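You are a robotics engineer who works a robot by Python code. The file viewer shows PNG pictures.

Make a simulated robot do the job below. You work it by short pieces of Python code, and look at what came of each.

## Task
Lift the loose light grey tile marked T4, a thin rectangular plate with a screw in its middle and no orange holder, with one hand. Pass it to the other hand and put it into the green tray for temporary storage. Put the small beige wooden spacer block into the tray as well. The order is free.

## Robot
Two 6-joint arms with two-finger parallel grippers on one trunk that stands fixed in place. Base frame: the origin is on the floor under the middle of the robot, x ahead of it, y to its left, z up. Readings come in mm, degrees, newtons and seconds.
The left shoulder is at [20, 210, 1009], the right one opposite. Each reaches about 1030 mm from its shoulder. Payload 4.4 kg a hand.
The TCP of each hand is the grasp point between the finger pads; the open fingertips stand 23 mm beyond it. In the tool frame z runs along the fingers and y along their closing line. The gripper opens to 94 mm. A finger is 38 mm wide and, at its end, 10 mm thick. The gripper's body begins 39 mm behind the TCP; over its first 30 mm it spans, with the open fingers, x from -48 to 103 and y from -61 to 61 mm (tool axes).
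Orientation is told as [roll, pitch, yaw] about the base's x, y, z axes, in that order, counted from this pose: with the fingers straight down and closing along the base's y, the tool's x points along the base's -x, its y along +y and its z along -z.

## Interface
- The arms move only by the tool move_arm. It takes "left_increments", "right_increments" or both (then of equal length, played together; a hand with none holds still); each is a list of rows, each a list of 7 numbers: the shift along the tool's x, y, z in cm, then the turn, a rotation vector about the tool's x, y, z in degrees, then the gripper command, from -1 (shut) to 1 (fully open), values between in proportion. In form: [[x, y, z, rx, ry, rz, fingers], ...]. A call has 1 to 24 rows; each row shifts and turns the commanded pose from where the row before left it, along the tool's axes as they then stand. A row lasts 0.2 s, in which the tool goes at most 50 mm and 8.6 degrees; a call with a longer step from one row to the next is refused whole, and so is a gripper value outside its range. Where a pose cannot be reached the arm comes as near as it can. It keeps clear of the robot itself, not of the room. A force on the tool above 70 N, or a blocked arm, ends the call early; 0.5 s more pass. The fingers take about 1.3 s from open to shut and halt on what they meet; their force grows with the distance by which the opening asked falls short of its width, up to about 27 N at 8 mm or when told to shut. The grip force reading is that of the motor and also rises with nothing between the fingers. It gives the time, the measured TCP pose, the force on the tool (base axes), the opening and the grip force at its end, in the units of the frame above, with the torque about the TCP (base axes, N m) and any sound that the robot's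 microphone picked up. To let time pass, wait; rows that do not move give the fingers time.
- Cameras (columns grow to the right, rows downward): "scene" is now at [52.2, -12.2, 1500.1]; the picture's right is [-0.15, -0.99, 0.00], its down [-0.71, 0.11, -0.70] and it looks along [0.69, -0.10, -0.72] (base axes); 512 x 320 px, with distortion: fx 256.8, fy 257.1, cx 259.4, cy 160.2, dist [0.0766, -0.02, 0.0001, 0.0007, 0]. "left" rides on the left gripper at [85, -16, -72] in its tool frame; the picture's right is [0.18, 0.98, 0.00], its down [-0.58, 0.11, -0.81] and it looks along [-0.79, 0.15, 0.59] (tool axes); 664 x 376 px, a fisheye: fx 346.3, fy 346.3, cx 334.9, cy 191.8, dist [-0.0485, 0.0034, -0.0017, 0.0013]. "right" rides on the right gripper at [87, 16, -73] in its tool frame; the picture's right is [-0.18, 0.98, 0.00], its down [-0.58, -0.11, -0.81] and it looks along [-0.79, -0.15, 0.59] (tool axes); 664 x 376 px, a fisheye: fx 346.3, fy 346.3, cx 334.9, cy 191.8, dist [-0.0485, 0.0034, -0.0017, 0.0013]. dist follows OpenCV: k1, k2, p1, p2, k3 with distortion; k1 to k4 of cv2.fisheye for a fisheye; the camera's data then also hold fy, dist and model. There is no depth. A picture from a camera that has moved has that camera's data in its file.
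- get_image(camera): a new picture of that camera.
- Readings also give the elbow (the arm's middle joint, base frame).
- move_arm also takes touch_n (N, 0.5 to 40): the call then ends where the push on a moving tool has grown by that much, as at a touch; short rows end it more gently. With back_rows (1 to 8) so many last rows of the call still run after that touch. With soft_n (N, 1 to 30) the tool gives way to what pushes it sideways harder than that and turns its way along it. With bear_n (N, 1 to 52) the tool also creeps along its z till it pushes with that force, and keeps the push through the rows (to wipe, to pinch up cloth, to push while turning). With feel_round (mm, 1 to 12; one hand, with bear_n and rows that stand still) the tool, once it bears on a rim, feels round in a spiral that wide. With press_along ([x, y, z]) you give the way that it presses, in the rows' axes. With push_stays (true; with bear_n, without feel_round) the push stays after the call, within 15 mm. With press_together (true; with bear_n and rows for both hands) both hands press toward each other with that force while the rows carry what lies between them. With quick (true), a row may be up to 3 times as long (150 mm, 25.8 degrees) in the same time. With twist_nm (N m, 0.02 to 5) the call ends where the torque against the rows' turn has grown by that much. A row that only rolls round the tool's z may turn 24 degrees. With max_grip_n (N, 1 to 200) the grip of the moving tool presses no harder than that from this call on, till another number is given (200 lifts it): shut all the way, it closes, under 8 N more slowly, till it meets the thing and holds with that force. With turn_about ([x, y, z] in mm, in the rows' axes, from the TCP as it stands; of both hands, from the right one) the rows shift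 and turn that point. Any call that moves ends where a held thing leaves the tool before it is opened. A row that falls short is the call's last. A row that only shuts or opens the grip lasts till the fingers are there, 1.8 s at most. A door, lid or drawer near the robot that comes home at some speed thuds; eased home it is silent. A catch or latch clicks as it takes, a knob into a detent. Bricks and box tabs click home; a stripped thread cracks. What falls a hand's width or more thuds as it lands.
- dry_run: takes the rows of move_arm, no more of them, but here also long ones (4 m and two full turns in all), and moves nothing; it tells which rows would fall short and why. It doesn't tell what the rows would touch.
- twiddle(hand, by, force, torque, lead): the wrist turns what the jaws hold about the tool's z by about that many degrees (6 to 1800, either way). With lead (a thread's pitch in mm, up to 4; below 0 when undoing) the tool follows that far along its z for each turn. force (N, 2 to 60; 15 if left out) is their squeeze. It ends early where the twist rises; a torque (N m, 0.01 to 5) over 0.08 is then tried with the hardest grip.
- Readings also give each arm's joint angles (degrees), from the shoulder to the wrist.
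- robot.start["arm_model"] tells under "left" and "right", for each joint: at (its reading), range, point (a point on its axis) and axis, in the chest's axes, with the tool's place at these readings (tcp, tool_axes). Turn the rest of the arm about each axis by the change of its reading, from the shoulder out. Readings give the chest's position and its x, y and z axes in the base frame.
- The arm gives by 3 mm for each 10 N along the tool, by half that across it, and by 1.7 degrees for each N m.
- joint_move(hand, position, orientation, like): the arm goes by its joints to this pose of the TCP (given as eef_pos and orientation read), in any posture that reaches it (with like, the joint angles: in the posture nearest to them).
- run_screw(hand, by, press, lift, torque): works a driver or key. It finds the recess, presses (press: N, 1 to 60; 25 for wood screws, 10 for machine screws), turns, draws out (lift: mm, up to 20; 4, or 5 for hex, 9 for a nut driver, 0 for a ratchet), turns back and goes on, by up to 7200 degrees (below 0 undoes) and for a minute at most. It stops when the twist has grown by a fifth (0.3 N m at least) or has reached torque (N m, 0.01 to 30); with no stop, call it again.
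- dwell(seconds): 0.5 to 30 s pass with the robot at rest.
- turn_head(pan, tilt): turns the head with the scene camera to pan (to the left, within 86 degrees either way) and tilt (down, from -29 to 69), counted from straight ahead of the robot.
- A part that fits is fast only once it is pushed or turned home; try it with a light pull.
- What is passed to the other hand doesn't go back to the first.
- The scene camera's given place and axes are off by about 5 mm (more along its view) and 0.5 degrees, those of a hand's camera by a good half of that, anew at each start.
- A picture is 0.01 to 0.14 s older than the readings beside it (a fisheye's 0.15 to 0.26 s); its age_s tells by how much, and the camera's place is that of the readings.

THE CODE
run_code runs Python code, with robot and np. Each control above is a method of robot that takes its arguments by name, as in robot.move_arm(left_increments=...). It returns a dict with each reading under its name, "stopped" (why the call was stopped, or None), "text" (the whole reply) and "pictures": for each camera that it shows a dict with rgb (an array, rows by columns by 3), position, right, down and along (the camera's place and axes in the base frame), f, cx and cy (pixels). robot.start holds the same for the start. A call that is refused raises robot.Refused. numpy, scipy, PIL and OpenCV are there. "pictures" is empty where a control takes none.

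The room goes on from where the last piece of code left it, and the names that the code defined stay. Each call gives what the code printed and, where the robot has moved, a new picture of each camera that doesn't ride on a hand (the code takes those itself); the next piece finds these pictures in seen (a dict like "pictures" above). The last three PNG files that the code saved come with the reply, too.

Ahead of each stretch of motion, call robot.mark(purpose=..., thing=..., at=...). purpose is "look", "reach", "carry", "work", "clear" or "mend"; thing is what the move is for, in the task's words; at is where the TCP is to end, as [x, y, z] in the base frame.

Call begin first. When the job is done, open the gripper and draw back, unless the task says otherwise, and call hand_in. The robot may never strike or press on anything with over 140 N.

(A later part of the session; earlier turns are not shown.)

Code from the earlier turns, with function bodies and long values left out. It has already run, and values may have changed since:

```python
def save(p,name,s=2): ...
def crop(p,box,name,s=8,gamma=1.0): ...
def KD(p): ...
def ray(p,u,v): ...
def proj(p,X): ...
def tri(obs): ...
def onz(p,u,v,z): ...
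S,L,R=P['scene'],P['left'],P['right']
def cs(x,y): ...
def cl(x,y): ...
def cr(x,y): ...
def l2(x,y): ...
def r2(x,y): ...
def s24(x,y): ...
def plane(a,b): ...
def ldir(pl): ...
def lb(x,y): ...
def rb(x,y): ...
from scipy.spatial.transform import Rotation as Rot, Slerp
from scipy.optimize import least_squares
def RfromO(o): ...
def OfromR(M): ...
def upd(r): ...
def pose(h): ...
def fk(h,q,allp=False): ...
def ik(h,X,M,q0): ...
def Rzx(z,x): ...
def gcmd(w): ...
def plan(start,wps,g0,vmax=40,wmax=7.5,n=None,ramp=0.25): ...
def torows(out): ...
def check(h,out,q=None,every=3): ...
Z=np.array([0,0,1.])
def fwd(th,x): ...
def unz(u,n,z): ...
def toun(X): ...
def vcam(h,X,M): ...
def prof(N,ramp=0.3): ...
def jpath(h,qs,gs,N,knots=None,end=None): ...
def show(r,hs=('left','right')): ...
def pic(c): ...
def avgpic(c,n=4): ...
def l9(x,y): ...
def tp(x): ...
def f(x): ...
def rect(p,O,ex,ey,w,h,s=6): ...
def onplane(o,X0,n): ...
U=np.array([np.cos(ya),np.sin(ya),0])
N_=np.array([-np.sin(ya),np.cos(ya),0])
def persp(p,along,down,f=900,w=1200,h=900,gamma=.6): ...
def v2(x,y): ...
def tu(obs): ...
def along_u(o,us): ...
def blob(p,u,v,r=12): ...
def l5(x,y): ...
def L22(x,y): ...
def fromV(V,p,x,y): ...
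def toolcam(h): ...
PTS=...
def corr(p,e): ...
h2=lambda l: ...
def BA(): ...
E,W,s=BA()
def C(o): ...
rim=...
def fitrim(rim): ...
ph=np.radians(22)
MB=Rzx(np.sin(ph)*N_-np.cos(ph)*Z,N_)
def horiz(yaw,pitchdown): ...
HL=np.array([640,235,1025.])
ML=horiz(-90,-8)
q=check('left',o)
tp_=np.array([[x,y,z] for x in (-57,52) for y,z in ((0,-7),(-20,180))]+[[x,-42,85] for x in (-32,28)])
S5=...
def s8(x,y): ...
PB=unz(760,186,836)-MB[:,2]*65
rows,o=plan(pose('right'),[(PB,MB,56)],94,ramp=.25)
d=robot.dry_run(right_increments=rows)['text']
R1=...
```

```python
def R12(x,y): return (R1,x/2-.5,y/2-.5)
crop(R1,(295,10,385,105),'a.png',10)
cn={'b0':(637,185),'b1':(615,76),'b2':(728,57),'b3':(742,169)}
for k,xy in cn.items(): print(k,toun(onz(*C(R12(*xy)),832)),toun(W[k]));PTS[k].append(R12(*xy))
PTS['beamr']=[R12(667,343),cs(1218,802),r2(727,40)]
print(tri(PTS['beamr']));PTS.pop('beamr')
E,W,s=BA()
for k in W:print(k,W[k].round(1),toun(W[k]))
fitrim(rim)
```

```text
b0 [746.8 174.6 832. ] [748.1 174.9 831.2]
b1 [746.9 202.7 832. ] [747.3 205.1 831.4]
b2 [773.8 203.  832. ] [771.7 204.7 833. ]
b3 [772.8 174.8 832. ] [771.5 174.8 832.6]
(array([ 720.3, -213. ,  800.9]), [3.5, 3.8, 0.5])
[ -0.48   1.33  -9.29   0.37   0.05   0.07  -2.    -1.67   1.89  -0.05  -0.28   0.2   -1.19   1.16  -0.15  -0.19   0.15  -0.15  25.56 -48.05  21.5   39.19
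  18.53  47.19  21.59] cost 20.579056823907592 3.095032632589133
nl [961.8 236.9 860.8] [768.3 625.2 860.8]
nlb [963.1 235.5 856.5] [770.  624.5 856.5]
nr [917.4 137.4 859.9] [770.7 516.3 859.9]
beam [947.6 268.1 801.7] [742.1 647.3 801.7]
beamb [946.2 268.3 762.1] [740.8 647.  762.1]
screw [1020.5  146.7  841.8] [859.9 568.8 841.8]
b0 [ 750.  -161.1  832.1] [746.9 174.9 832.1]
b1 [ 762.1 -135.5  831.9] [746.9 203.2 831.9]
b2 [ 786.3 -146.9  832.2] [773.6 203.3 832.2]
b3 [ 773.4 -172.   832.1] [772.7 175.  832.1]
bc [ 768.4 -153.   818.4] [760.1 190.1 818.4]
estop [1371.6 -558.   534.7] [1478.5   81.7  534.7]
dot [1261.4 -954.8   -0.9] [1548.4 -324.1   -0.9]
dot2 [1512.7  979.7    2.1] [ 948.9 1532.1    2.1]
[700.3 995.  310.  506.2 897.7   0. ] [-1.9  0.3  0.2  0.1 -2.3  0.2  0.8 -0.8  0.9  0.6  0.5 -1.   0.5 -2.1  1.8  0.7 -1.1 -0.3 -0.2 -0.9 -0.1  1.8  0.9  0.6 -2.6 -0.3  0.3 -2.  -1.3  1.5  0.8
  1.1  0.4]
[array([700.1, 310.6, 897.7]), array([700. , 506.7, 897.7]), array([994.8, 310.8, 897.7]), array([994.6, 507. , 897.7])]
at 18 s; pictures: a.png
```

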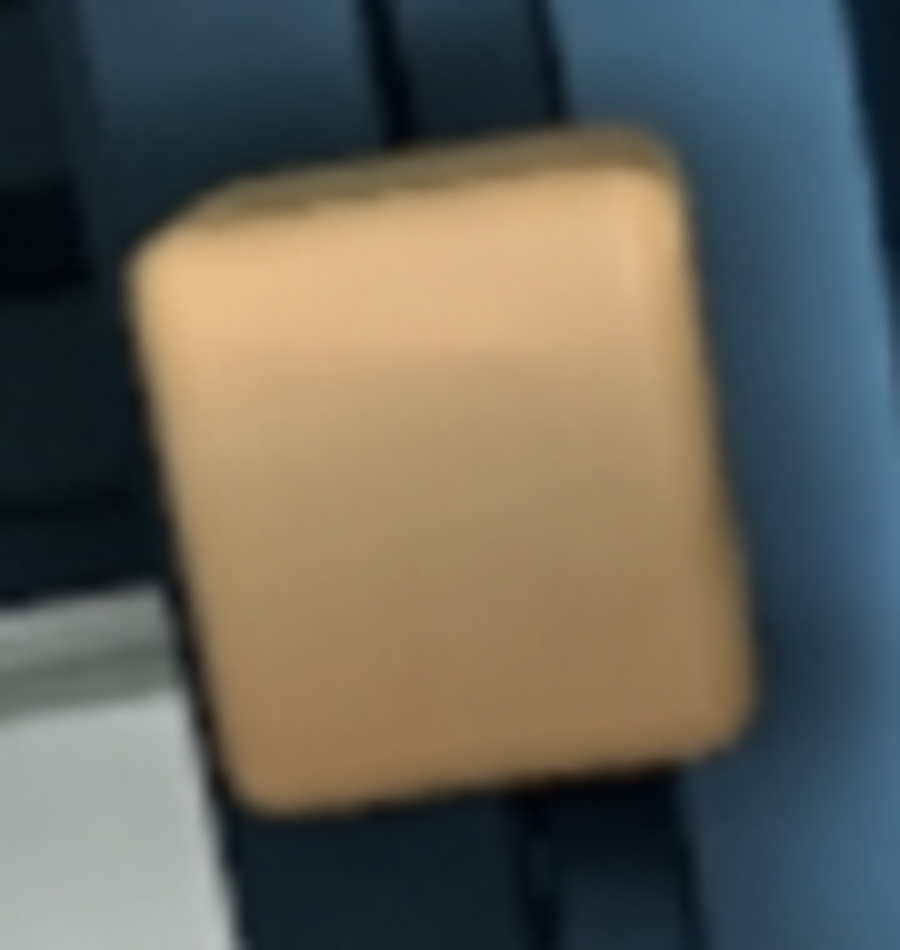

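```python
GB=unz(760,186,835.5)
rows,o=plan(pose('right'),[(GB,MB,42)],56,n=6,ramp=.35)
robot.mark(purpose='reach',thing='beige wooden spacer block',at=GB.round().tolist())
r=robot.move_arm(right_increments=rows);show(r,['right'])
if r['stopped'] is None and np.linalg.norm(pose('right')[0]-GB)<4 and np.linalg.norm(r['right_contact_force'])<3:
    r=robot.move_arm(right_increments=[[0,0,0,0,0,0,-1]]);show(r,['right'])
    R2=pic('right');save(R2,'a.png')
GBm=toun(pose('right')[0])
rows,o=plan(pose('right'),[(unz(760,200,925),MB,0),(unz(763,275,963),MB,0),(unz(766,355,955),MB,0),(unz(768,389,900),MB,0),(unz(768,395,858),MB,0)],0,vmax=28)
print(len(rows));q=check('right',o,every=1);print([toun(a[0]).tolist() for a in o]);print(robot.dry_run(right_increments=rows)['text'])
```

```text
stopped None t 19.4
right [766.7, -155.9, 834.4] [759.8 186.7 834.4] [-0.2, 22.0, -115.4] F [0.3, 0.4, 0.2] M [0.02, 0.02, -0.01] w 42.6 g 0.1 q [-4.9, 57.5, 0.0, 75.7, -1.1, 37.8, 119.4]
  > right joints allow a turn about the tool's z of: [50.0, -290.0]
stopped None t 20.2
right [766.8, -156.0, 834.7] [759.9 186.7 834.7] [0.2, 22.0, -115.3] F [0.5, 0.6, -0.1] M [0.03, 0.01, -0.02] w 25.1 g 26.8 q [-4.9, 57.4, 0.0, 76.0, -1.2, 37.3, 119.4]
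  > right joints allow a turn about the tool's z of: [50.0, -290.0]
18
0 [ 767. -156.  835.] [ -5.  57.   0.  76.  -1.  37. 120.] err 0.0 dq 0 elb [ 435. -250. 1225.] wr [ 738. -216.  999.]
1 [ 767. -156.  838.] [ -5.  57.   0.  76.  -1.  37. 120.] err 0.0 dq 0 elb [ 434. -250. 1227.] wr [ 738. -216. 1003.]
2 [ 767. -156.  849.] [ -5.  56.   0.  76.  -1.  38. 120.] err 0.0 dq 1 elb [ 430. -251. 1233.] wr [ 738. -216. 1014.]
3 [ 767. -155.  867.] [ -6.  55.   0.  76.  -2.  40. 121.] err 0.0 dq 1 elb [ 425. -250. 1242.] wr [ 739. -215. 1031.]
4 [ 769. -152.  889.] [ -7.  54.   0.  75.  -2.  42. 121.] err 0.0 dq 2 elb [ 419. -249. 1253.] wr [ 740. -212. 1053.]
5 [ 771. -148.  913.] [ -8.  53.   0.  74.  -2.  44. 122.] err 0.0 dq 2 elb [ 413. -246. 1262.] wr [ 743. -208. 1077.]
6 [ 774. -141.  931.] [ -9.  52.   0.  73.  -2.  46. 123.] err 0.0 dq 2 elb [ 410. -241. 1268.] wr [ 746. -201. 1095.]
7 [ 784. -122.  948.] [-10.  53.   0.  69.  -2.  49. 125.] err 0.0 dq 3 elb [ 412. -228. 1266.] wr [ 756. -182. 1112.]
8 [797. -96. 960.] [-12.  55.   0.  64.  -2.  52. 127.] err 0.0 dq 5 elb [ 418. -209. 1258.] wr [ 769. -157. 1124.]
9 [810. -72. 963.] [-14.  58.   0.  60.  -3.  54. 129.] err 0.0 dq 5 elb [ 425. -190. 1245.] wr [ 782. -132. 1127.]
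10 [823. -47. 962.] [-15.  61.   0.  54.  -3.  56. 130.] err 0.0 dq 6 elb [ 434. -169. 1226.] wr [ 795. -107. 1126.]
11 [836. -22. 958.] [-16.  65.   0.  47.  -3.  59. 131.] err 0.0 dq 7 elb [ 443. -148. 1204.] wr [ 808.  -82. 1123.]
12 [846.  -3. 953.] [-17.  68.   0.  41.  -3.  62. 132.] err 0.0 dq 6 elb [ 450. -130. 1181.] wr [ 818.  -63. 1117.]
13 [854.  12. 933.] [-18.  72.   0.  36.  -3.  63. 133.] err 0.0 dq 5 elb [ 457. -115. 1154.] wr [ 826.  -48. 1097.]
14 [860.  22. 905.] [-17.  76.   0.  33.  -3.  62. 132.] err 0.0 dq 4 elb [ 462. -104. 1127.] wr [ 832.  -38. 1069.]
15 [862.  26. 885.] [-17.  78.   0.  32.  -3.  62. 132.] err 0.0 dq 2 elb [ 465. -100. 1112.] wr [ 834.  -34. 1049.]
16 [863.  28. 870.] [-17.  79.   0.  31.  -3.  61. 132.] err 0.0 dq 1 elb [ 467.  -98. 1101.] wr [ 835.  -32. 1034.]
17 [863.  29. 861.] [-17.  80.   0.  31.  -3.  61. 132.] err 0.0 dq 1 elb [ 468.  -97. 1096.] wr [ 835.  -31. 1025.]
18 [863.  29. 858.] [-17.  80.   0.  31.  -3.  60. 132.] err 0.0 dq 0 elb [ 468.  -97. 1094.] wr [ 835.  -31. 1022.]
[[759.9, 186.7, 834.7], [759.9, 186.7, 838.5], [759.9, 186.9, 849.5], [759.9, 188.0, 867.0], [759.9, 190.7, 889.3], [760.0, 196.0, 913.2], [760.1, 203.8, 931.2], [760.9, 224.8, 947.6], [762.1, 253.5, 959.6], [763.2, 280.9, 962.9], [764.2, 309.5, 961.5], [765.2, 337.7, 958.4], [766.2, 359.0, 953.2], [767.3, 376.0, 933.1], [768.0, 387.7, 905.0], [768.0, 392.2, 885.1], [768.0, 394.4, 870.3], [768.0, 395.0, 861.1], [768.0, 395.0, 858.0]]
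every row is in reach
at 20 s; pictures: scene, a.png
```

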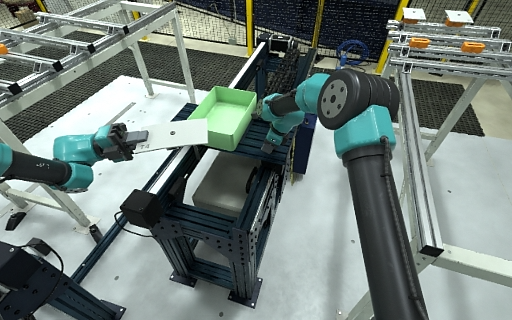

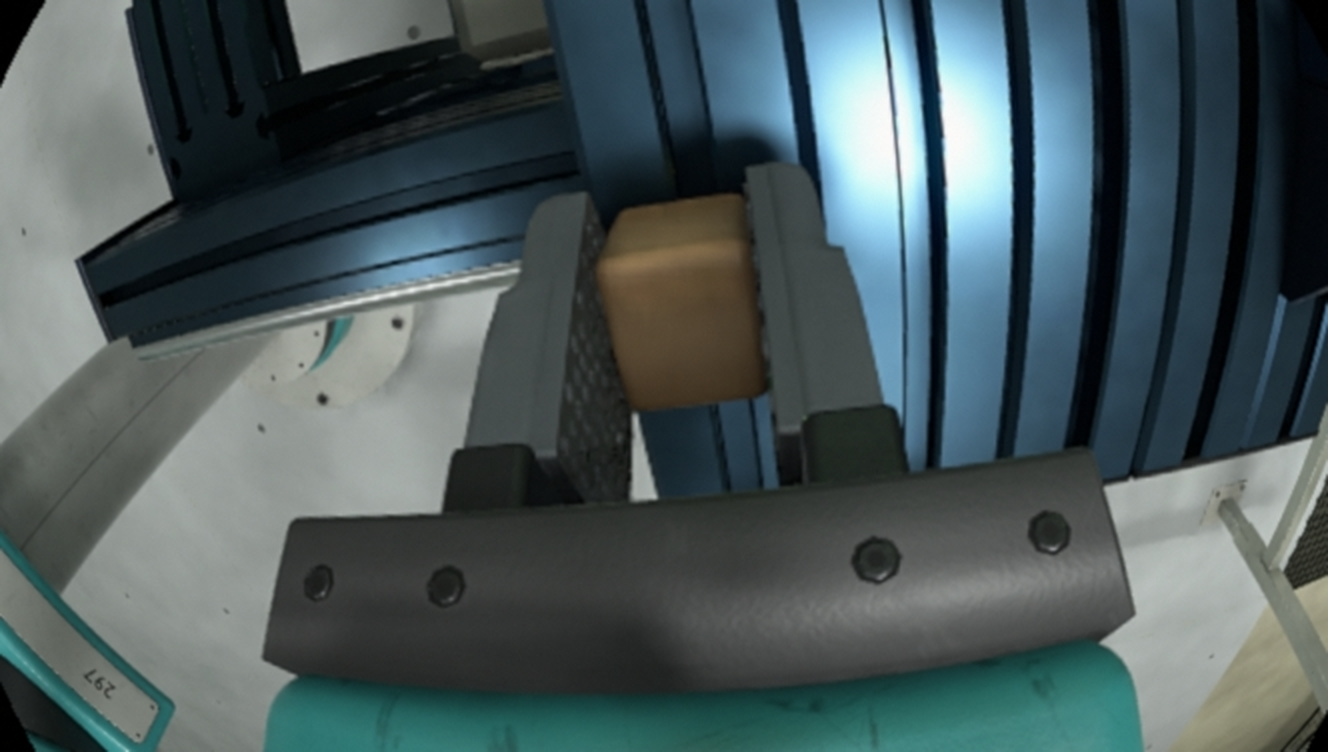

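```python
robot.mark(purpose='carry',thing='beige wooden spacer block',at=unz(768,395,847).round().tolist())
r=robot.move_arm(right_increments=rows);show(r,['right'])
if r['stopped'] is None and np.linalg.norm(r['right_contact_force'])<2.5:
    X,M=pose('right');d=list(map(float,M.T@np.array([0,0,-.25])))
    r=robot.move_arm(right_increments=[d+[0,0,0,-1]]*8,touch_n=2);show(r,['right'])
R3=avgpic('right',2);R3['name']='right';save(R3,'a.png')
```

```text
stopped None t 24.2
right [861.0, 28.6, 858.2] [766.2 393.8 858.2] [0.0, 22.0, -115.2] F [-0.2, -0.4, -0.5] M [0.01, 0.0, 0.01] w 25.1 g 27.0 q [-16.9, 79.5, 0.0, 31.8, -3.0, 59.9, 131.7]
  > right joints allow a turn about the tool's z of: [40.0, -300.0]
stopped stopped in row 6 (right hand): the force on the tool changed by as much as was asked; the commanded pose now lies on the row's line, as far along as the tool got t 25.9
right [862.6, 30.3, 849.9] [766.9 396.  849.9] [0.0, 22.0, -115.2] F [-0.1, -0.1, -0.6] M [0.01, -0.02, -0.01] w 25.1 g 26.3 q [-16.7, 80.2, 0.0, 31.6, -3.0, 59.4, 131.6]
  > right joints allow a turn about the tool's z of: [40.0, -300.0]
  > stopped in row 6 (right hand): the force on the tool changed by as much as was asked; the commanded pose now lies on the row's line, as far along as the tool got
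at 26 s; pictures: scene, a.png
```

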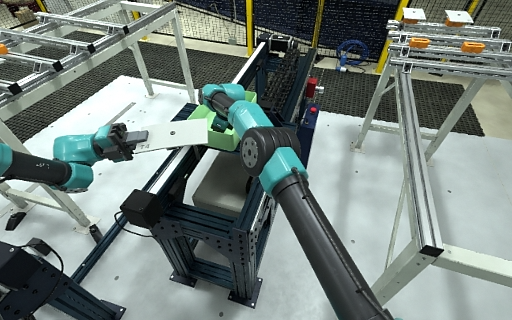

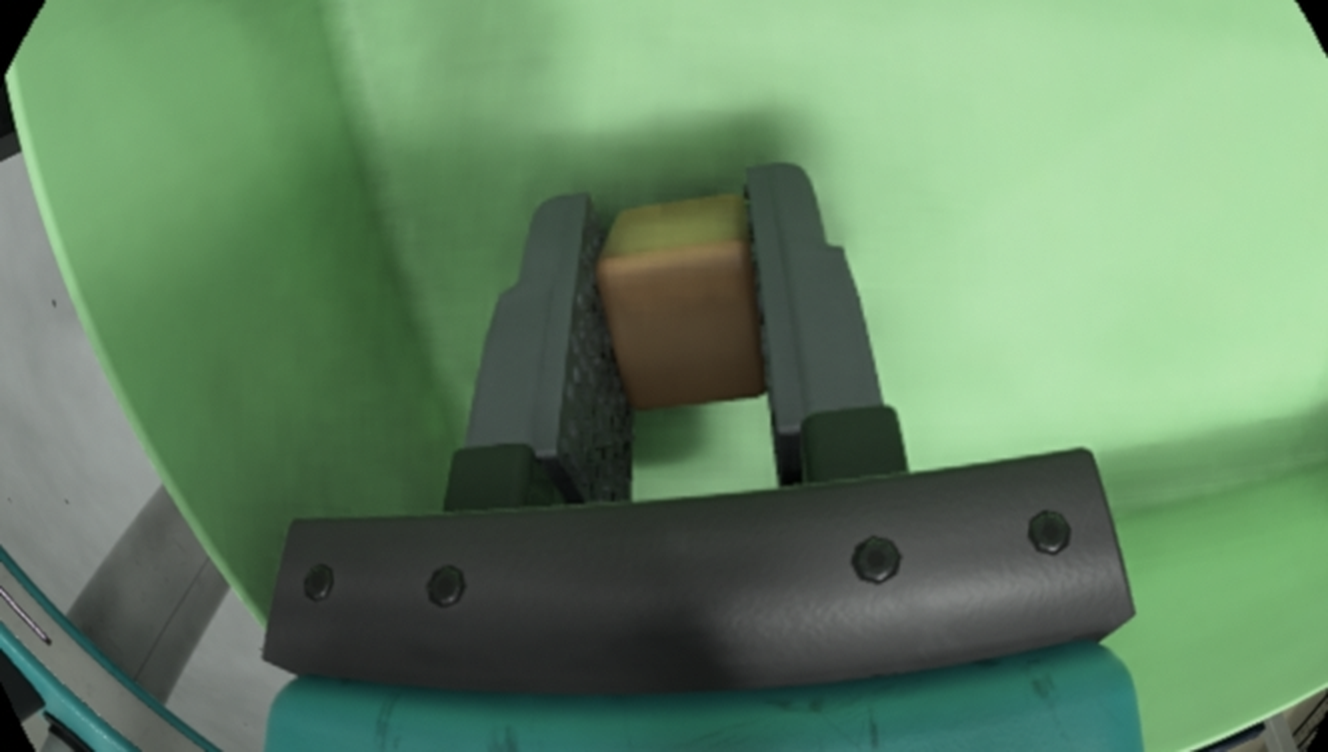

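```python
X,M=pose('right')
robot.mark(purpose='clear',thing='beige wooden spacer block',at=X.round().tolist())
r=robot.move_arm(right_increments=[[0,0,0,0,0,0,gcmd(44)]]);show(r,['right'])
R4=pic('right');save(R4,'a.png',1)
MR=horiz(90,-3);PH=np.array([638,3,1026.])
def box(x,y,z,n=5): return np.array([[a,b,c] for a in np.linspace(*x,n) for b in np.linspace(*y,n) for c in np.linspace(*z,n)])
def hand(w,h='right'):
    sg=1 if h=='right' else -1
    return np.vstack([box((-19,19),(w/2,w/2+13),(-39,23),3),box((-19,19),(-w/2-13,-w/2),(-39,23),3),box((-48,35),(-max(52,w/2+14),max(52,w/2+14)),(-105,-39)),box((65,110),(sg*16-22,sg*16+22),(-105,-55),4),box((-48,48),(-48,48),(-200,-105))])
rimpts=np.array([unz(u,n,z) for z in (897.7,870,840) for u in np.arange(700,996,5.) for n in (310.5,507)]+[unz(u,n,z) for z in (897.7,870,840) for u in (700,995) for n in np.arange(310,508,5.)])
tilepts=box((583,692),(50,240),(1020,1035),12)
from scipy.spatial import cKDTree
def clear(o,pts,h='right'):
    t=cKDTree(pts);return [int(t.query(hand(g,h)@M.T+X)[0].min()) for X,M,g in o]
sl=Slerp([0,1],Rot.from_matrix([MB,MR]))
rows,o=plan(pose('right'),[(unz(766,390,905),MB,44),(unz(745,365,965),sl(.12).as_matrix(),44),(np.array([720,-25,1015.]),sl(.62).as_matrix(),44),(PH,MR,44)],44,wmax=8,ramp=.18)
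print(len(rows));q=check('right',o,every=2);print(clear(o,rimpts),clear(o,tilepts))
```

```text
stopped None t 26.4
right [862.6, 30.3, 849.9] [766.9 396.  849.9] [0.0, 22.0, -115.2] F [-0.6, -0.1, -0.3] M [0.02, -0.01, 0.0] w 44.0 g 0.0 q [-16.7, 80.2, 0.0, 31.6, -3.0, 59.4, 131.6]
  > right joints allow a turn about the tool's z of: [40.0, -300.0]
23
0 [863.  30. 850.] [-17.  80.   0.  31.  -3.  60. 132.] err 0.0 dq 0 elb [ 468.  -96. 1091.] wr [ 834.  -30. 1014.]
2 [862.  29. 868.] [-17.  79.   0.  32.  -3.  61. 132.] err 0.0 dq 1 elb [ 467.  -97. 1101.] wr [ 834.  -31. 1032.]
4 [857.  23. 917.] [-18.  74.   0.  36.  -3.  61. 132.] err 0.0 dq 3 elb [ 459. -107. 1142.] wr [ 827.  -38. 1081.]
6 [826.  10. 968.] [-18.  60.   0.  58.   4.  43. 116.] err 0.0 dq 9 elb [ 425. -155. 1239.] wr [ 774.  -71. 1117.]
8 [799.  -1. 986.] [-16.  53.   0.  69.  17.  33.  93.] err 0.0 dq 13 elb [ 404. -188. 1278.] wr [ 733. -101. 1117.]
9 [787.  -7. 993.] [-15.  51.   0.  72.  28.  30.  78.] err 0.0 dq 15 elb [ 396. -204. 1290.] wr [ 716. -117. 1113.]
10 [774. -12. 999.] [-13.  49.   0.  75.  39.  30.  61.] err 0.0 dq 17 elb [ 390. -220. 1297.] wr [ 701. -132. 1107.]
11 [ 762.  -17. 1004.] [-12.  48.   0.  77.  50.  32.  45.] err 0.0 dq 16 elb [ 386. -236. 1302.] wr [ 688. -146. 1100.]
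12 [ 749.  -21. 1008.] [-10.  47.   0.  79.  59.  35.  30.] err 0.0 dq 15 elb [ 383. -250. 1304.] wr [ 676. -158. 1092.]
14 [ 724.  -25. 1014.] [-7. 45.  0. 82. 72. 42.  6.] err 0.0 dq 11 elb [ 380. -272. 1303.] wr [ 657. -177. 1075.]
16 [ 699.  -23. 1019.] [ -5.  45.   0.  85.  79.  52. -12.] err 0.0 dq 8 elb [ 381. -284. 1300.] wr [ 644. -187. 1056.]
18 [ 674.  -16. 1023.] [ -4.  46.   0.  87.  82.  61. -26.] err 0.0 dq 7 elb [ 385. -288. 1293.] wr [ 638. -188. 1039.]
20 [ 651.   -5. 1026.] [ -4.  48.   0.  87.  82.  70. -37.] err 0.0 dq 5 elb [ 392. -283. 1285.] wr [ 637. -181. 1025.]
22 [ 639.    2. 1026.] [ -4.  48.   0.  87.  81.  74. -43.] err 0.0 dq 2 elb [ 396. -278. 1281.] wr [ 638. -175. 1018.]
23 [ 638.    3. 1026.] [ -4.  49.   0.  87.  81.  75. -43.] err 0.0 dq 1 elb [ 397. -277. 1280.] wr [ 638. -174. 1017.]
[13, 14, 15, 17, 29, 30, 37, 43, 48, 54, 59, 63, 69, 75, 82, 89, 97, 107, 106, 106, 106, 108, 109, 109] [115, 115, 115, 114, 108, 92, 74, 63, 55, 54, 60, 67, 62, 57, 52, 50, 45, 42, 40, 37, 33, 30, 28, 27]
at 26 s; pictures: scene, a.png
```

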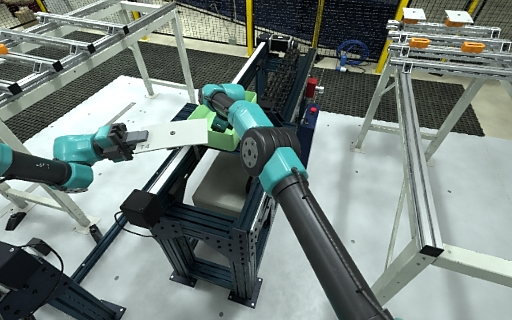

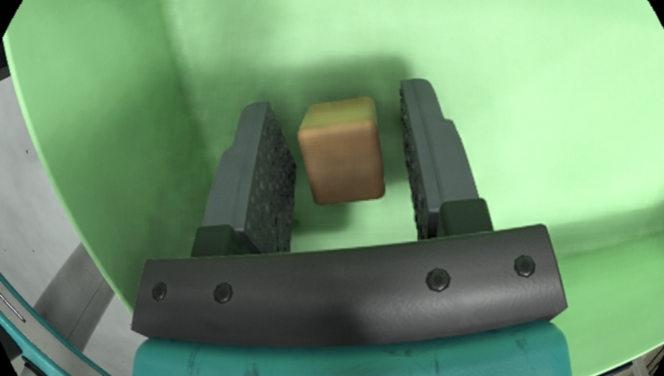

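```python
d=robot.dry_run(right_increments=rows)['text'];print(d)
if d.startswith('every'):
    robot.mark(purpose='reach',thing='light grey tile T4',at=PH.round().tolist())
    r=robot.move_arm(right_increments=rows);show(r)
    R5=avgpic('right',3);R5['name']='right';save(R5,'a.png')
    R5c=corr(R5,E['right'])
    V5=persp(R5c,np.array([650,85,1015])-R5c['position'],-Z,f=1600,w=1400,h=800,gamma=.7);save(V5,'b.png',1)
    S6=avgpic('scene',3);S6['name']='scene';crop(S6,(120,80,280,180),'c.png',8)
```

```text
every row is in reach
stopped None t 31.3
left [637.3, 235.3, 1022.9] [ 475.6  485.1 1022.9] [98.1, 0.6, -179.8] F [0.6, 0.0, -1.0] M [0.16, 0.0, -0.01] w 4.0 g 26.6 q [19.7, 43.8, 0.0, 102.8, -112.8, -90.5, -59.3]
right [638.0, 3.3, 1024.4] [ 575.4  275.6 1024.4] [93.1, 0.0, -0.1] F [-0.8, 0.3, 0.5] M [-0.03, -0.04, -0.02] w 44.0 g 0.1 q [-4.3, 48.7, 0.0, 86.5, 80.7, 75.1, -43.4]
  > right joints allow a turn about the tool's z of: [210.0, -120.0]
at 31 s; pictures: scene, a.png, b.png, c.png
```

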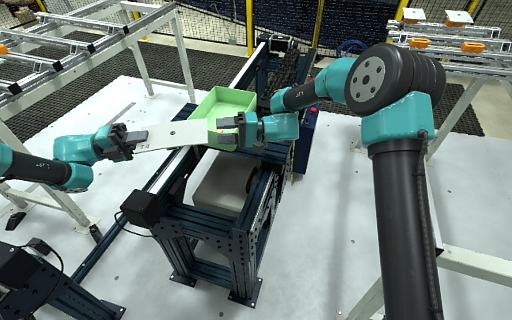

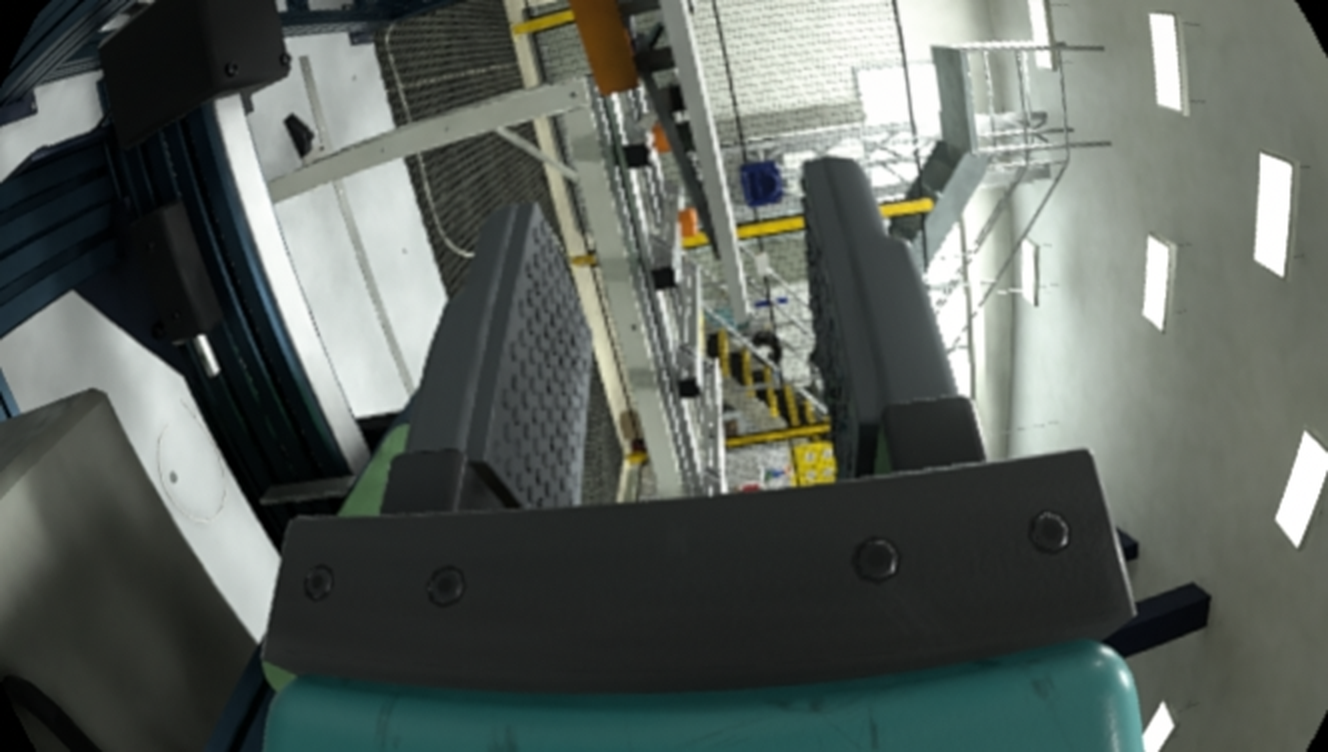

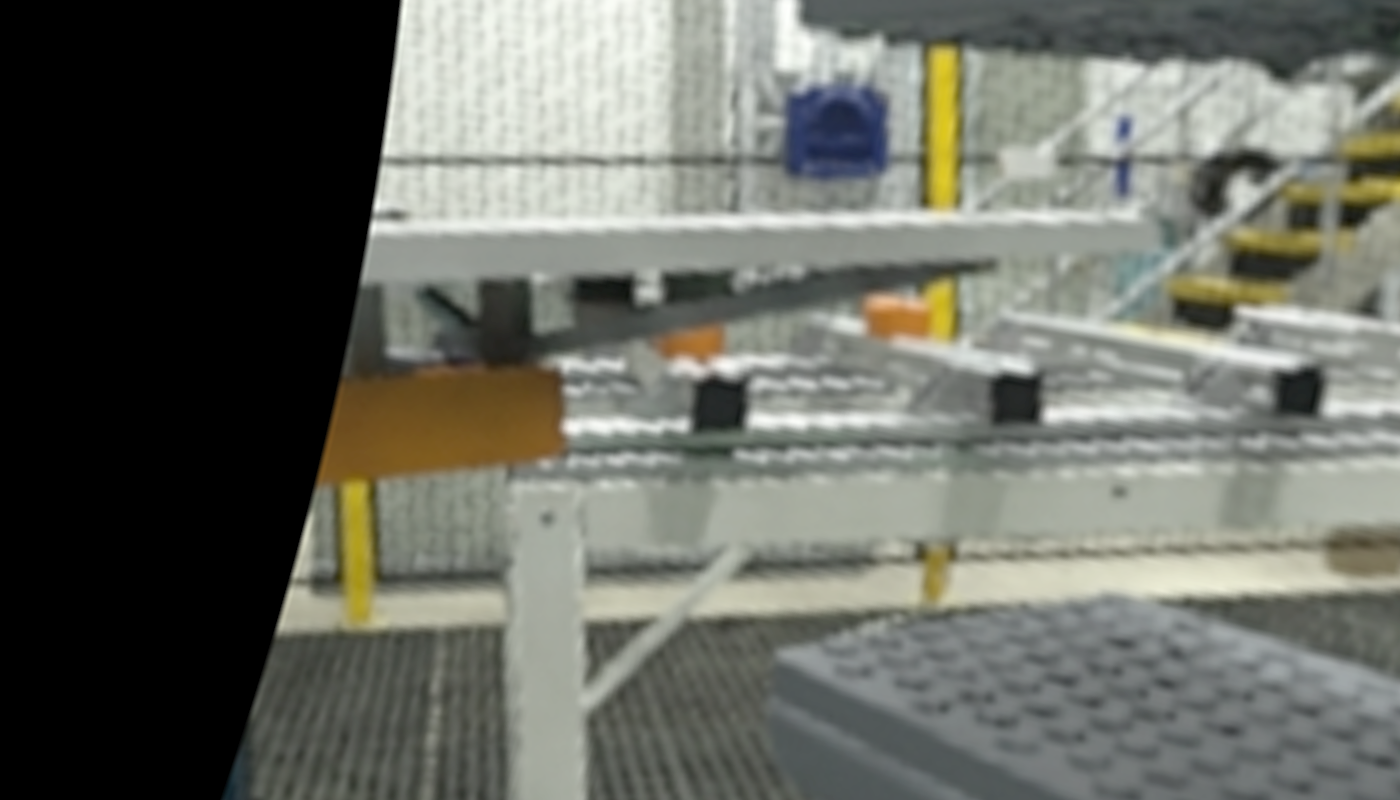

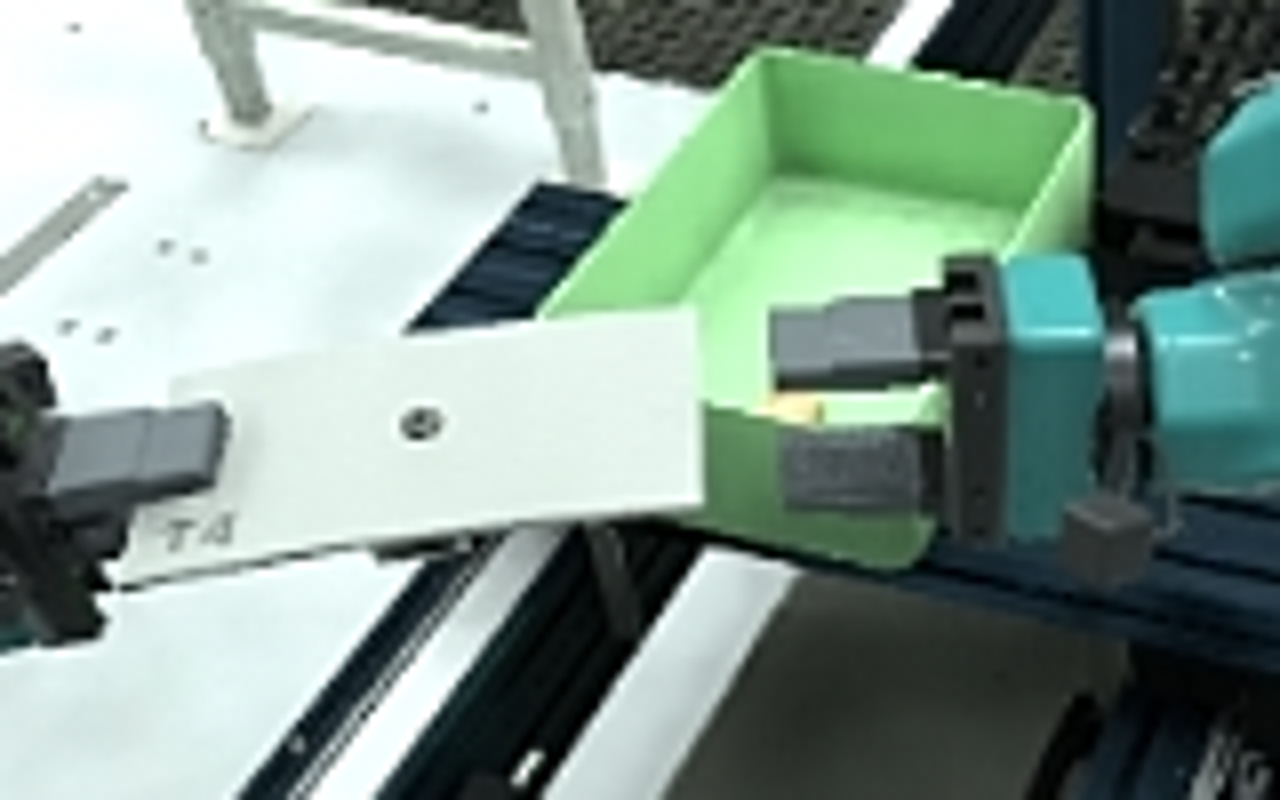

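```python
def s6(x,y): return C((S6,120+x/8-.5,80+y/8-.5))
Y=np.array([0,1.,0])
print('corner',tri([(V5,1160,219),s6(696,310)]))
for xy in [(375,234),(365,282),(700,227),(700,270),(1140,219),(1140,249)]: print(xy,onplane((V5,*xy),Y*52,Y).round(1))
print('screw',tri([(V5,380,220),s6(421,424)]))
for z in (1036,):print([onz(*s6(*xy),z) for xy in [(696,310),(703,503)]])
print([onz(*s6(*xy),1024) for xy in [(175,378),(115,586)]])
print('foot',[onplane((V5,*xy),Y*138,Y).round(1) for xy in [(563,452),(320,487),(558,372)]])
X,M=pose('right');print('upper fingertip',[onz(*s6(*xy),1057) for xy in [(770,312),(776,378)]],X+M@np.array([0,31,23]))
print(R5c['position'])
```

```text
corner (array([ 687.3,   51.4, 1035.5]), [0.1, 0.1])
(375, 234) [ 598.3   52.  1034.3]
(365, 282) [ 597.4   52.  1030.6]
(700, 227) [ 628.7   52.  1034.8]
(700, 270) [ 628.7   52.  1031. ]
(1140, 219) [ 685.    52.  1035.6]
(1140, 249) [ 685.2   52.  1032.3]
screw (array([ 635.5,  145.6, 1035.1]), [0.6, 0.6])
[array([ 686.4,   51.4, 1036. ]), array([ 579.1,   49.9, 1036. ])]
[array([ 686.4,  237.5, 1024. ]), array([ 578.4,  239. , 1024. ])]
foot [array([ 660.4,  138. , 1001.8]), array([623.6, 138. , 999.9]), array([ 659.7,  138. , 1013.6])]
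upper fingertip [array([ 653. ,   22.9, 1057. ]), array([ 615.6,   22.1, 1057. ])] [ 638.03715787   24.58986779 1056.59844948]
[ 551.25857007  -67.73444775 1035.2631052 ]
at 31 s; pictures: none, as the robot has not moved
```

```python
MG=horiz(90,-1.3);MG=Rzx(MG[:,2],[-1,0,-np.radians(.8)]);GH=np.array([635.5,58,1033.])
rows,o=plan(pose('right'),[(GH,MG,26)],44,n=6,ramp=.35)
robot.mark(purpose='reach',thing='light grey tile T4',at=GH.round().tolist())
r=robot.move_arm(right_increments=rows);show(r)
R6=pic('right');R6['name']='right';save(R6,'a.png')
if r['stopped'] is None and np.linalg.norm(pose('right')[0]-GH)<3.5 and np.linalg.norm(r['right_contact_force'])<2.5:
    r=robot.move_arm(right_increments=[[0,0,0,0,0,0,-1]]);show(r)
    R7=pic('right');R7['name']='right';save(R7,'b.png')
```

```text
stopped None t 32.8
left [637.3, 235.4, 1022.9] [ 475.6  485.2 1022.9] [98.1, 0.6, -179.8] F [-0.1, 0.4, -1.1] M [0.14, 0.01, 0.02] w 4.0 g 27.1 q [19.7, 43.8, 0.0, 102.8, -112.8, -90.5, -59.3]
right [635.6, 56.4, 1034.9] [ 550.5  322.6 1034.9] [91.5, -0.7, 0.1] F [0.6, 0.2, 0.1] M [0.01, 0.0, 0.03] w 27.0 g 0.0 q [-9.3, 49.5, 0.0, 85.6, 82.7, 70.6, -43.1]
  > right joints allow a turn about the tool's z of: [210.0, -130.0]
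stopped None t 33.6
left [637.3, 235.3, 1023.1] [ 475.6  485.1 1023.1] [98.0, 0.7, -179.8] F [0.2, 0.1, -1.2] M [0.22, -0.07, 0.0] w 4.0 g 27.1 q [19.7, 43.8, 0.0, 102.8, -112.9, -90.4, -59.4]
right [635.7, 56.3, 1034.5] [ 550.7  322.6 1034.5] [91.1, -0.6, 0.1] F [0.0, 0.6, -0.5] M [-0.15, 0.05, 0.0] w 4.0 g 26.8 q [-9.3, 49.5, 0.0, 85.7, 82.6, 70.4, -42.9]
  > right joints allow a turn about the tool's z of: [210.0, -130.0]
at 34 s; pictures: scene, a.png, b.png
```

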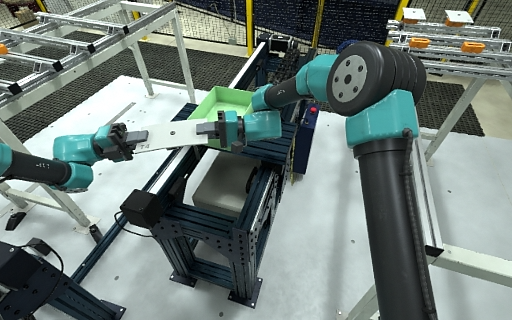

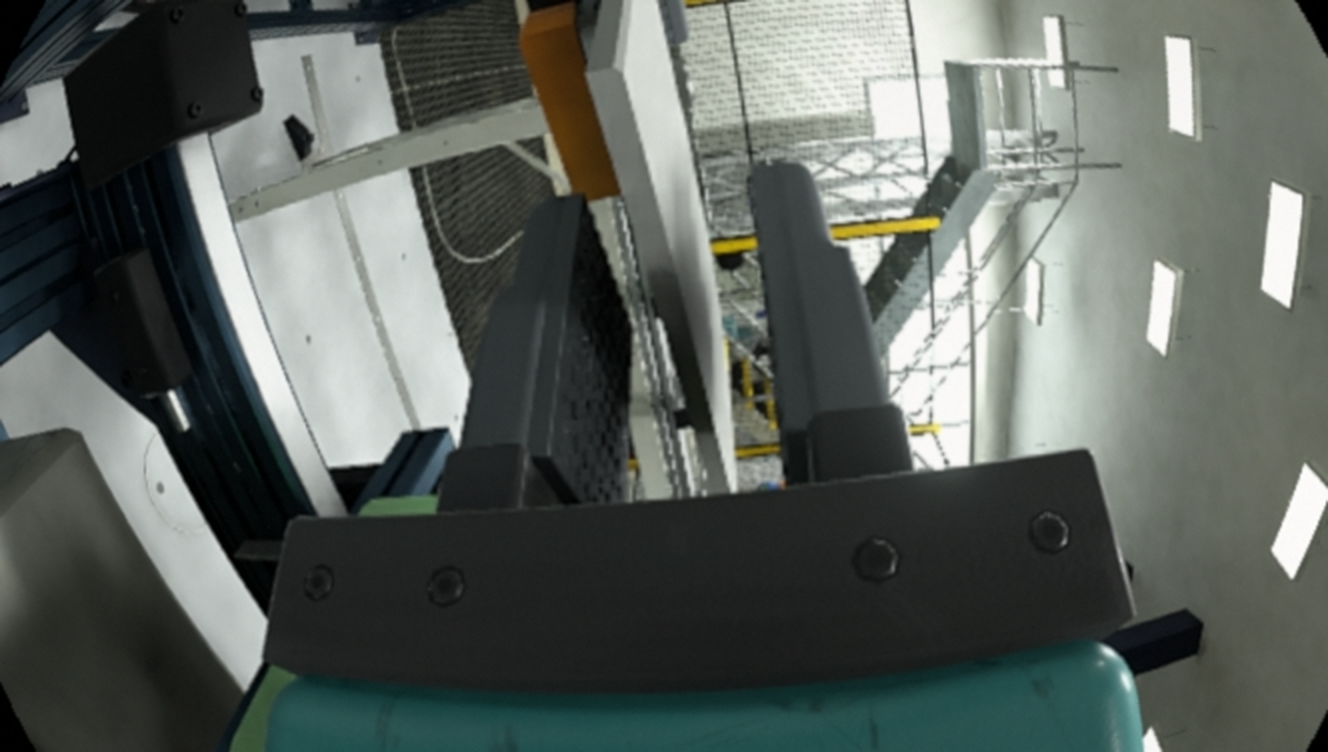

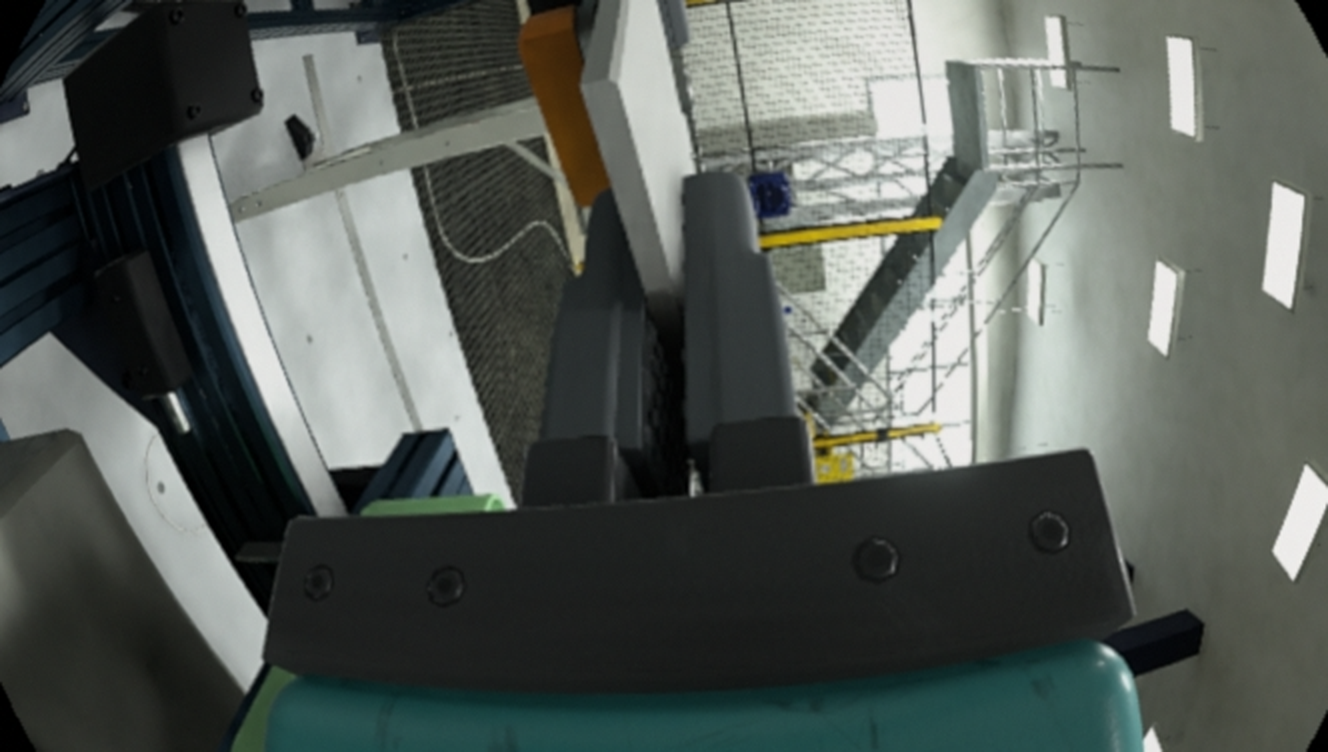

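```python
X,M=pose('left');LB=X-M[:,2]*95+np.array([-20,0,15.])
rows,o=plan((X,M),[(X-M[:,2]*40,M,66),(LB,M,94)],36,n=7,ramp=.35)
rows=[[0,0,0,0,0,0,gcmd(36)]]+rows
print(robot.dry_run(left_increments=rows)['text'])
robot.mark(purpose='clear',thing='light grey tile T4',at=LB.round().tolist())
r=robot.move_arm(left_increments=rows);show(r)
R8=avgpic('right',2);R8['name']='right';save(R8,'a.png')
L8=avgpic('left',3);L8['name']='left';L8c=corr(L8,E['left'])
V8=persp(L8c,np.array([600,215,1015])-L8c['position'],-Z,f=2400,w=1200,h=700,gamma=.7);save(V8,'b.png',1)
S8=avgpic('scene',3);S8['name']='scene';crop(S8,(120,100,240,170),'c.png',11,2)
```

```text
every row is in reach
stopped None t 36.1
left [617.0, 328.6, 1024.3] [ 417.4  560.8 1024.3] [97.9, 0.6, -179.7] F [0.4, -0.4, 0.7] M [0.02, -0.02, 0.0] w 92.4 g 0.1 q [28.1, 42.5, 0.0, 98.8, -119.5, -97.0, -56.8]
right [636.5, 56.9, 1033.3] [ 551.1  323.5 1033.3] [91.1, -0.7, 0.1] F [-0.8, 0.8, -0.2] M [-0.13, 0.02, -0.02] w 4.0 g 27.1 q [-9.3, 49.5, 0.0, 85.7, 82.6, 70.4, -43.0]
  > left joints allow a turn about the tool's z of: [110.0, -220.0]
at 36 s; pictures: scene, a.png, b.png, c.png
```

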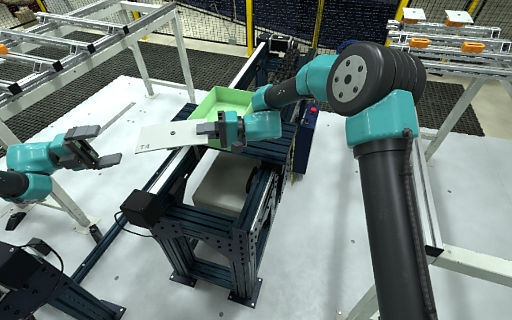

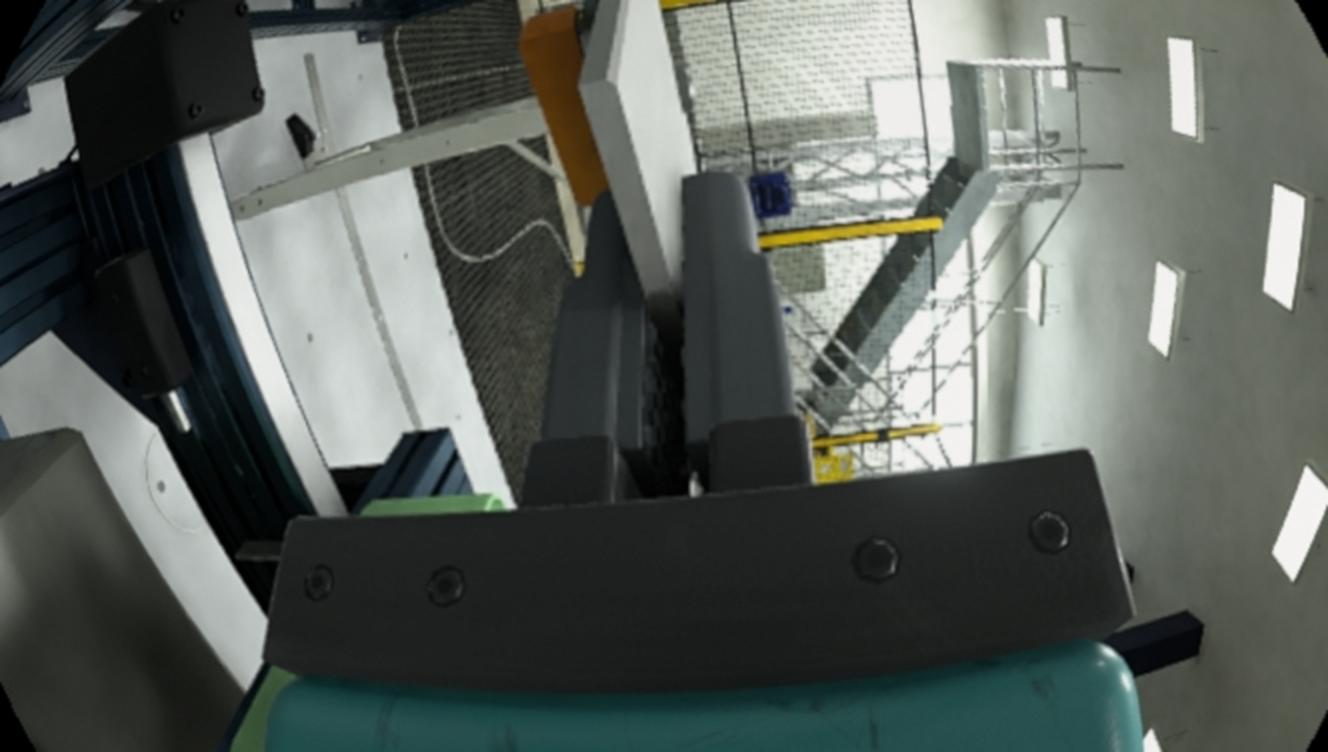

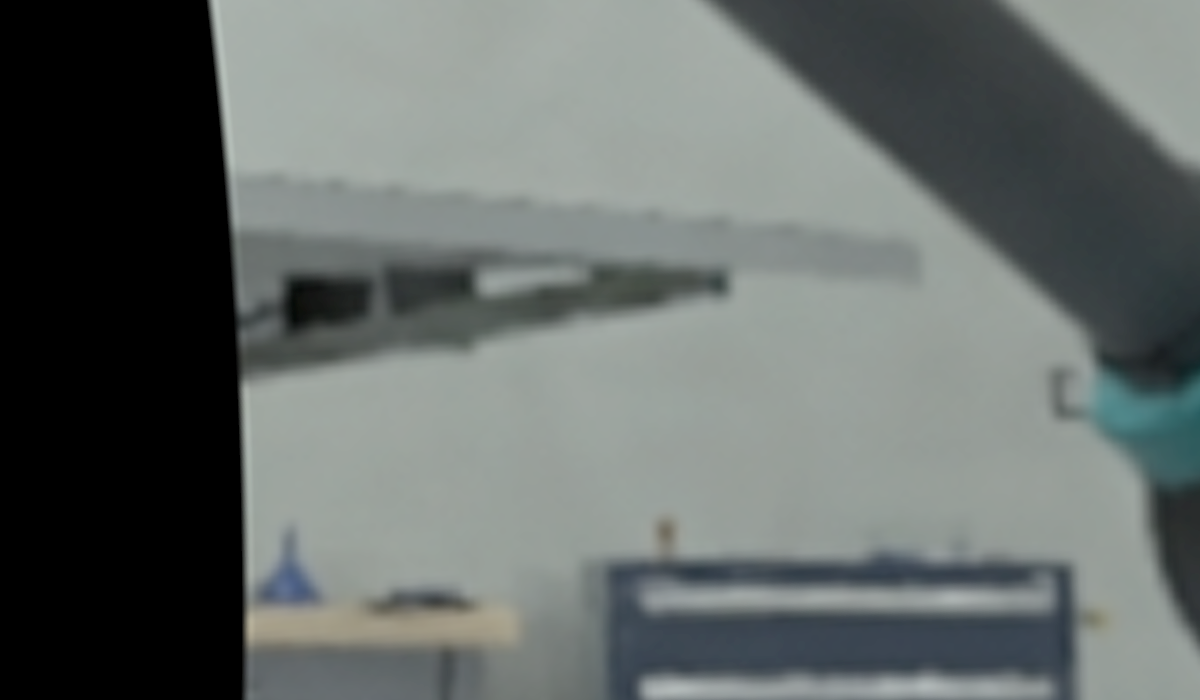

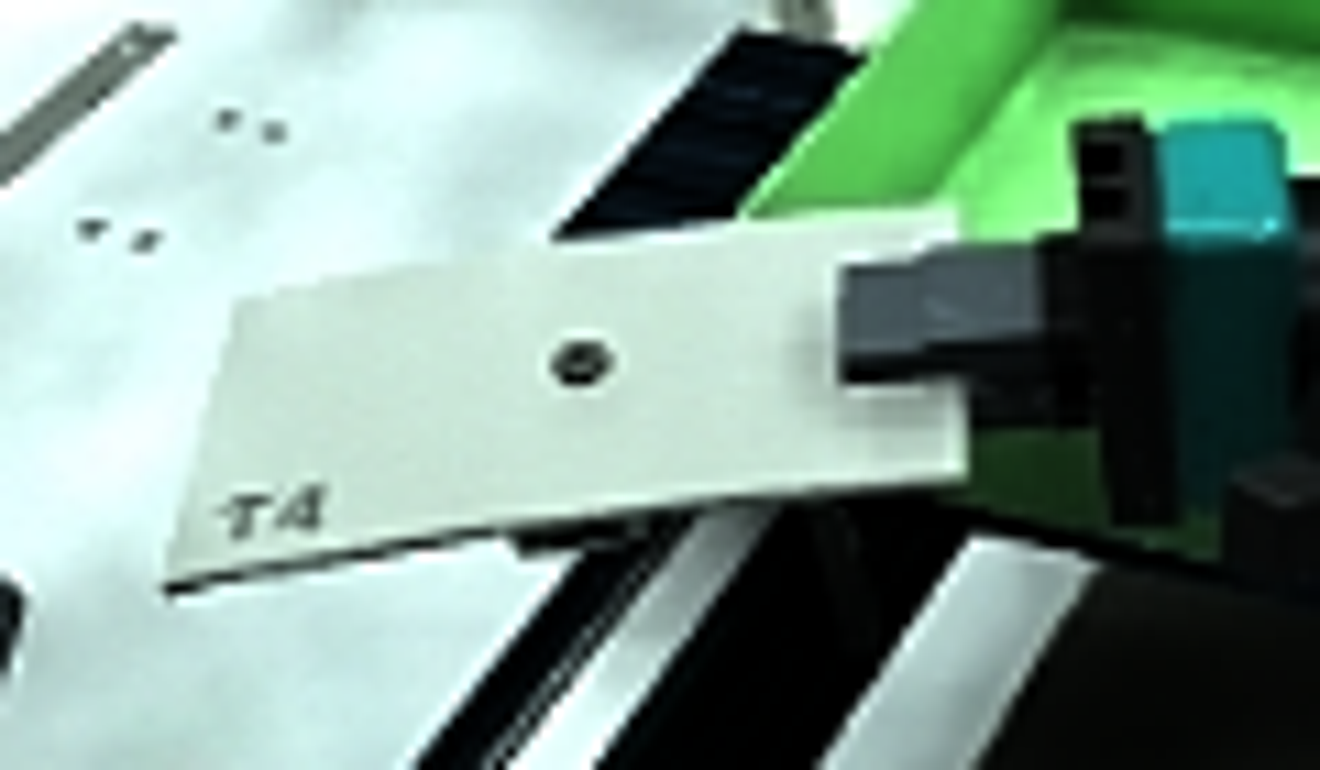

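```python
def s11(x,y): return C((S8,120+x/11-.5,100+y/11-.5))
X,M=pose('right')
c,e=tri([(V8,919,243),s11(163,583)]);print(c,e,M.T@(c-X))
print('bot',M.T@(onplane((V8,919,283),c,Y)-X),M.T@(onplane((V8,240,230),c,Y)-X))
for xy,z in [((233,298),c[2]+1),((163,583),c[2]),((958,206),1036),((968,472),1035)]: print((M.T@(onz(*s11(*xy),z)-X)).round(1))
print('finger',[(M.T@(onz(*s11(*xy),1044)-X)).round(1) for xy in [(837,265),(840,358)]])
R8c=corr(R8,E['right']);print('corner by hand cam',(M.T@(onplane((R8c,607/2-.5,80/2-.5),X+M[:,1]*2,M[:,1])-X)).round(1),(M.T@(onplane((R8c,607/2-.5,80/2-.5),X-M[:,2]*5,M[:,2])-X)).round(1))
print('floor far-left corner',toun(onz(*s6(775,175),816)),toun(onz(*s6(1020,208),816)))
```

```text
[ 580.9  238.4 1023.2] [0.6, 0.6] [ 55.40240413 -12.9083088  181.38238388]
bot [ 54.80023416 -16.16143469 181.31880018] [ -7.81739867 -16.35689519 181.20574245]
[-50.8 -13.2 182.2]
[ 56.2 -12.9 181.4]
[-49.9   2.2  -5.7]
[56.4  2.5 -7.1]
finger [array([-18.1,  10. ,  24.2]), array([19.5, 10.5, 22.8])]
corner by hand cam [ 58.7   2.  -11.7] [55.3  0.6 -5. ]
floor far-left corner [991.6 506.4 816. ] [1003.   358.2  816. ]
at 36 s; pictures: none, as the robot has not moved
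```

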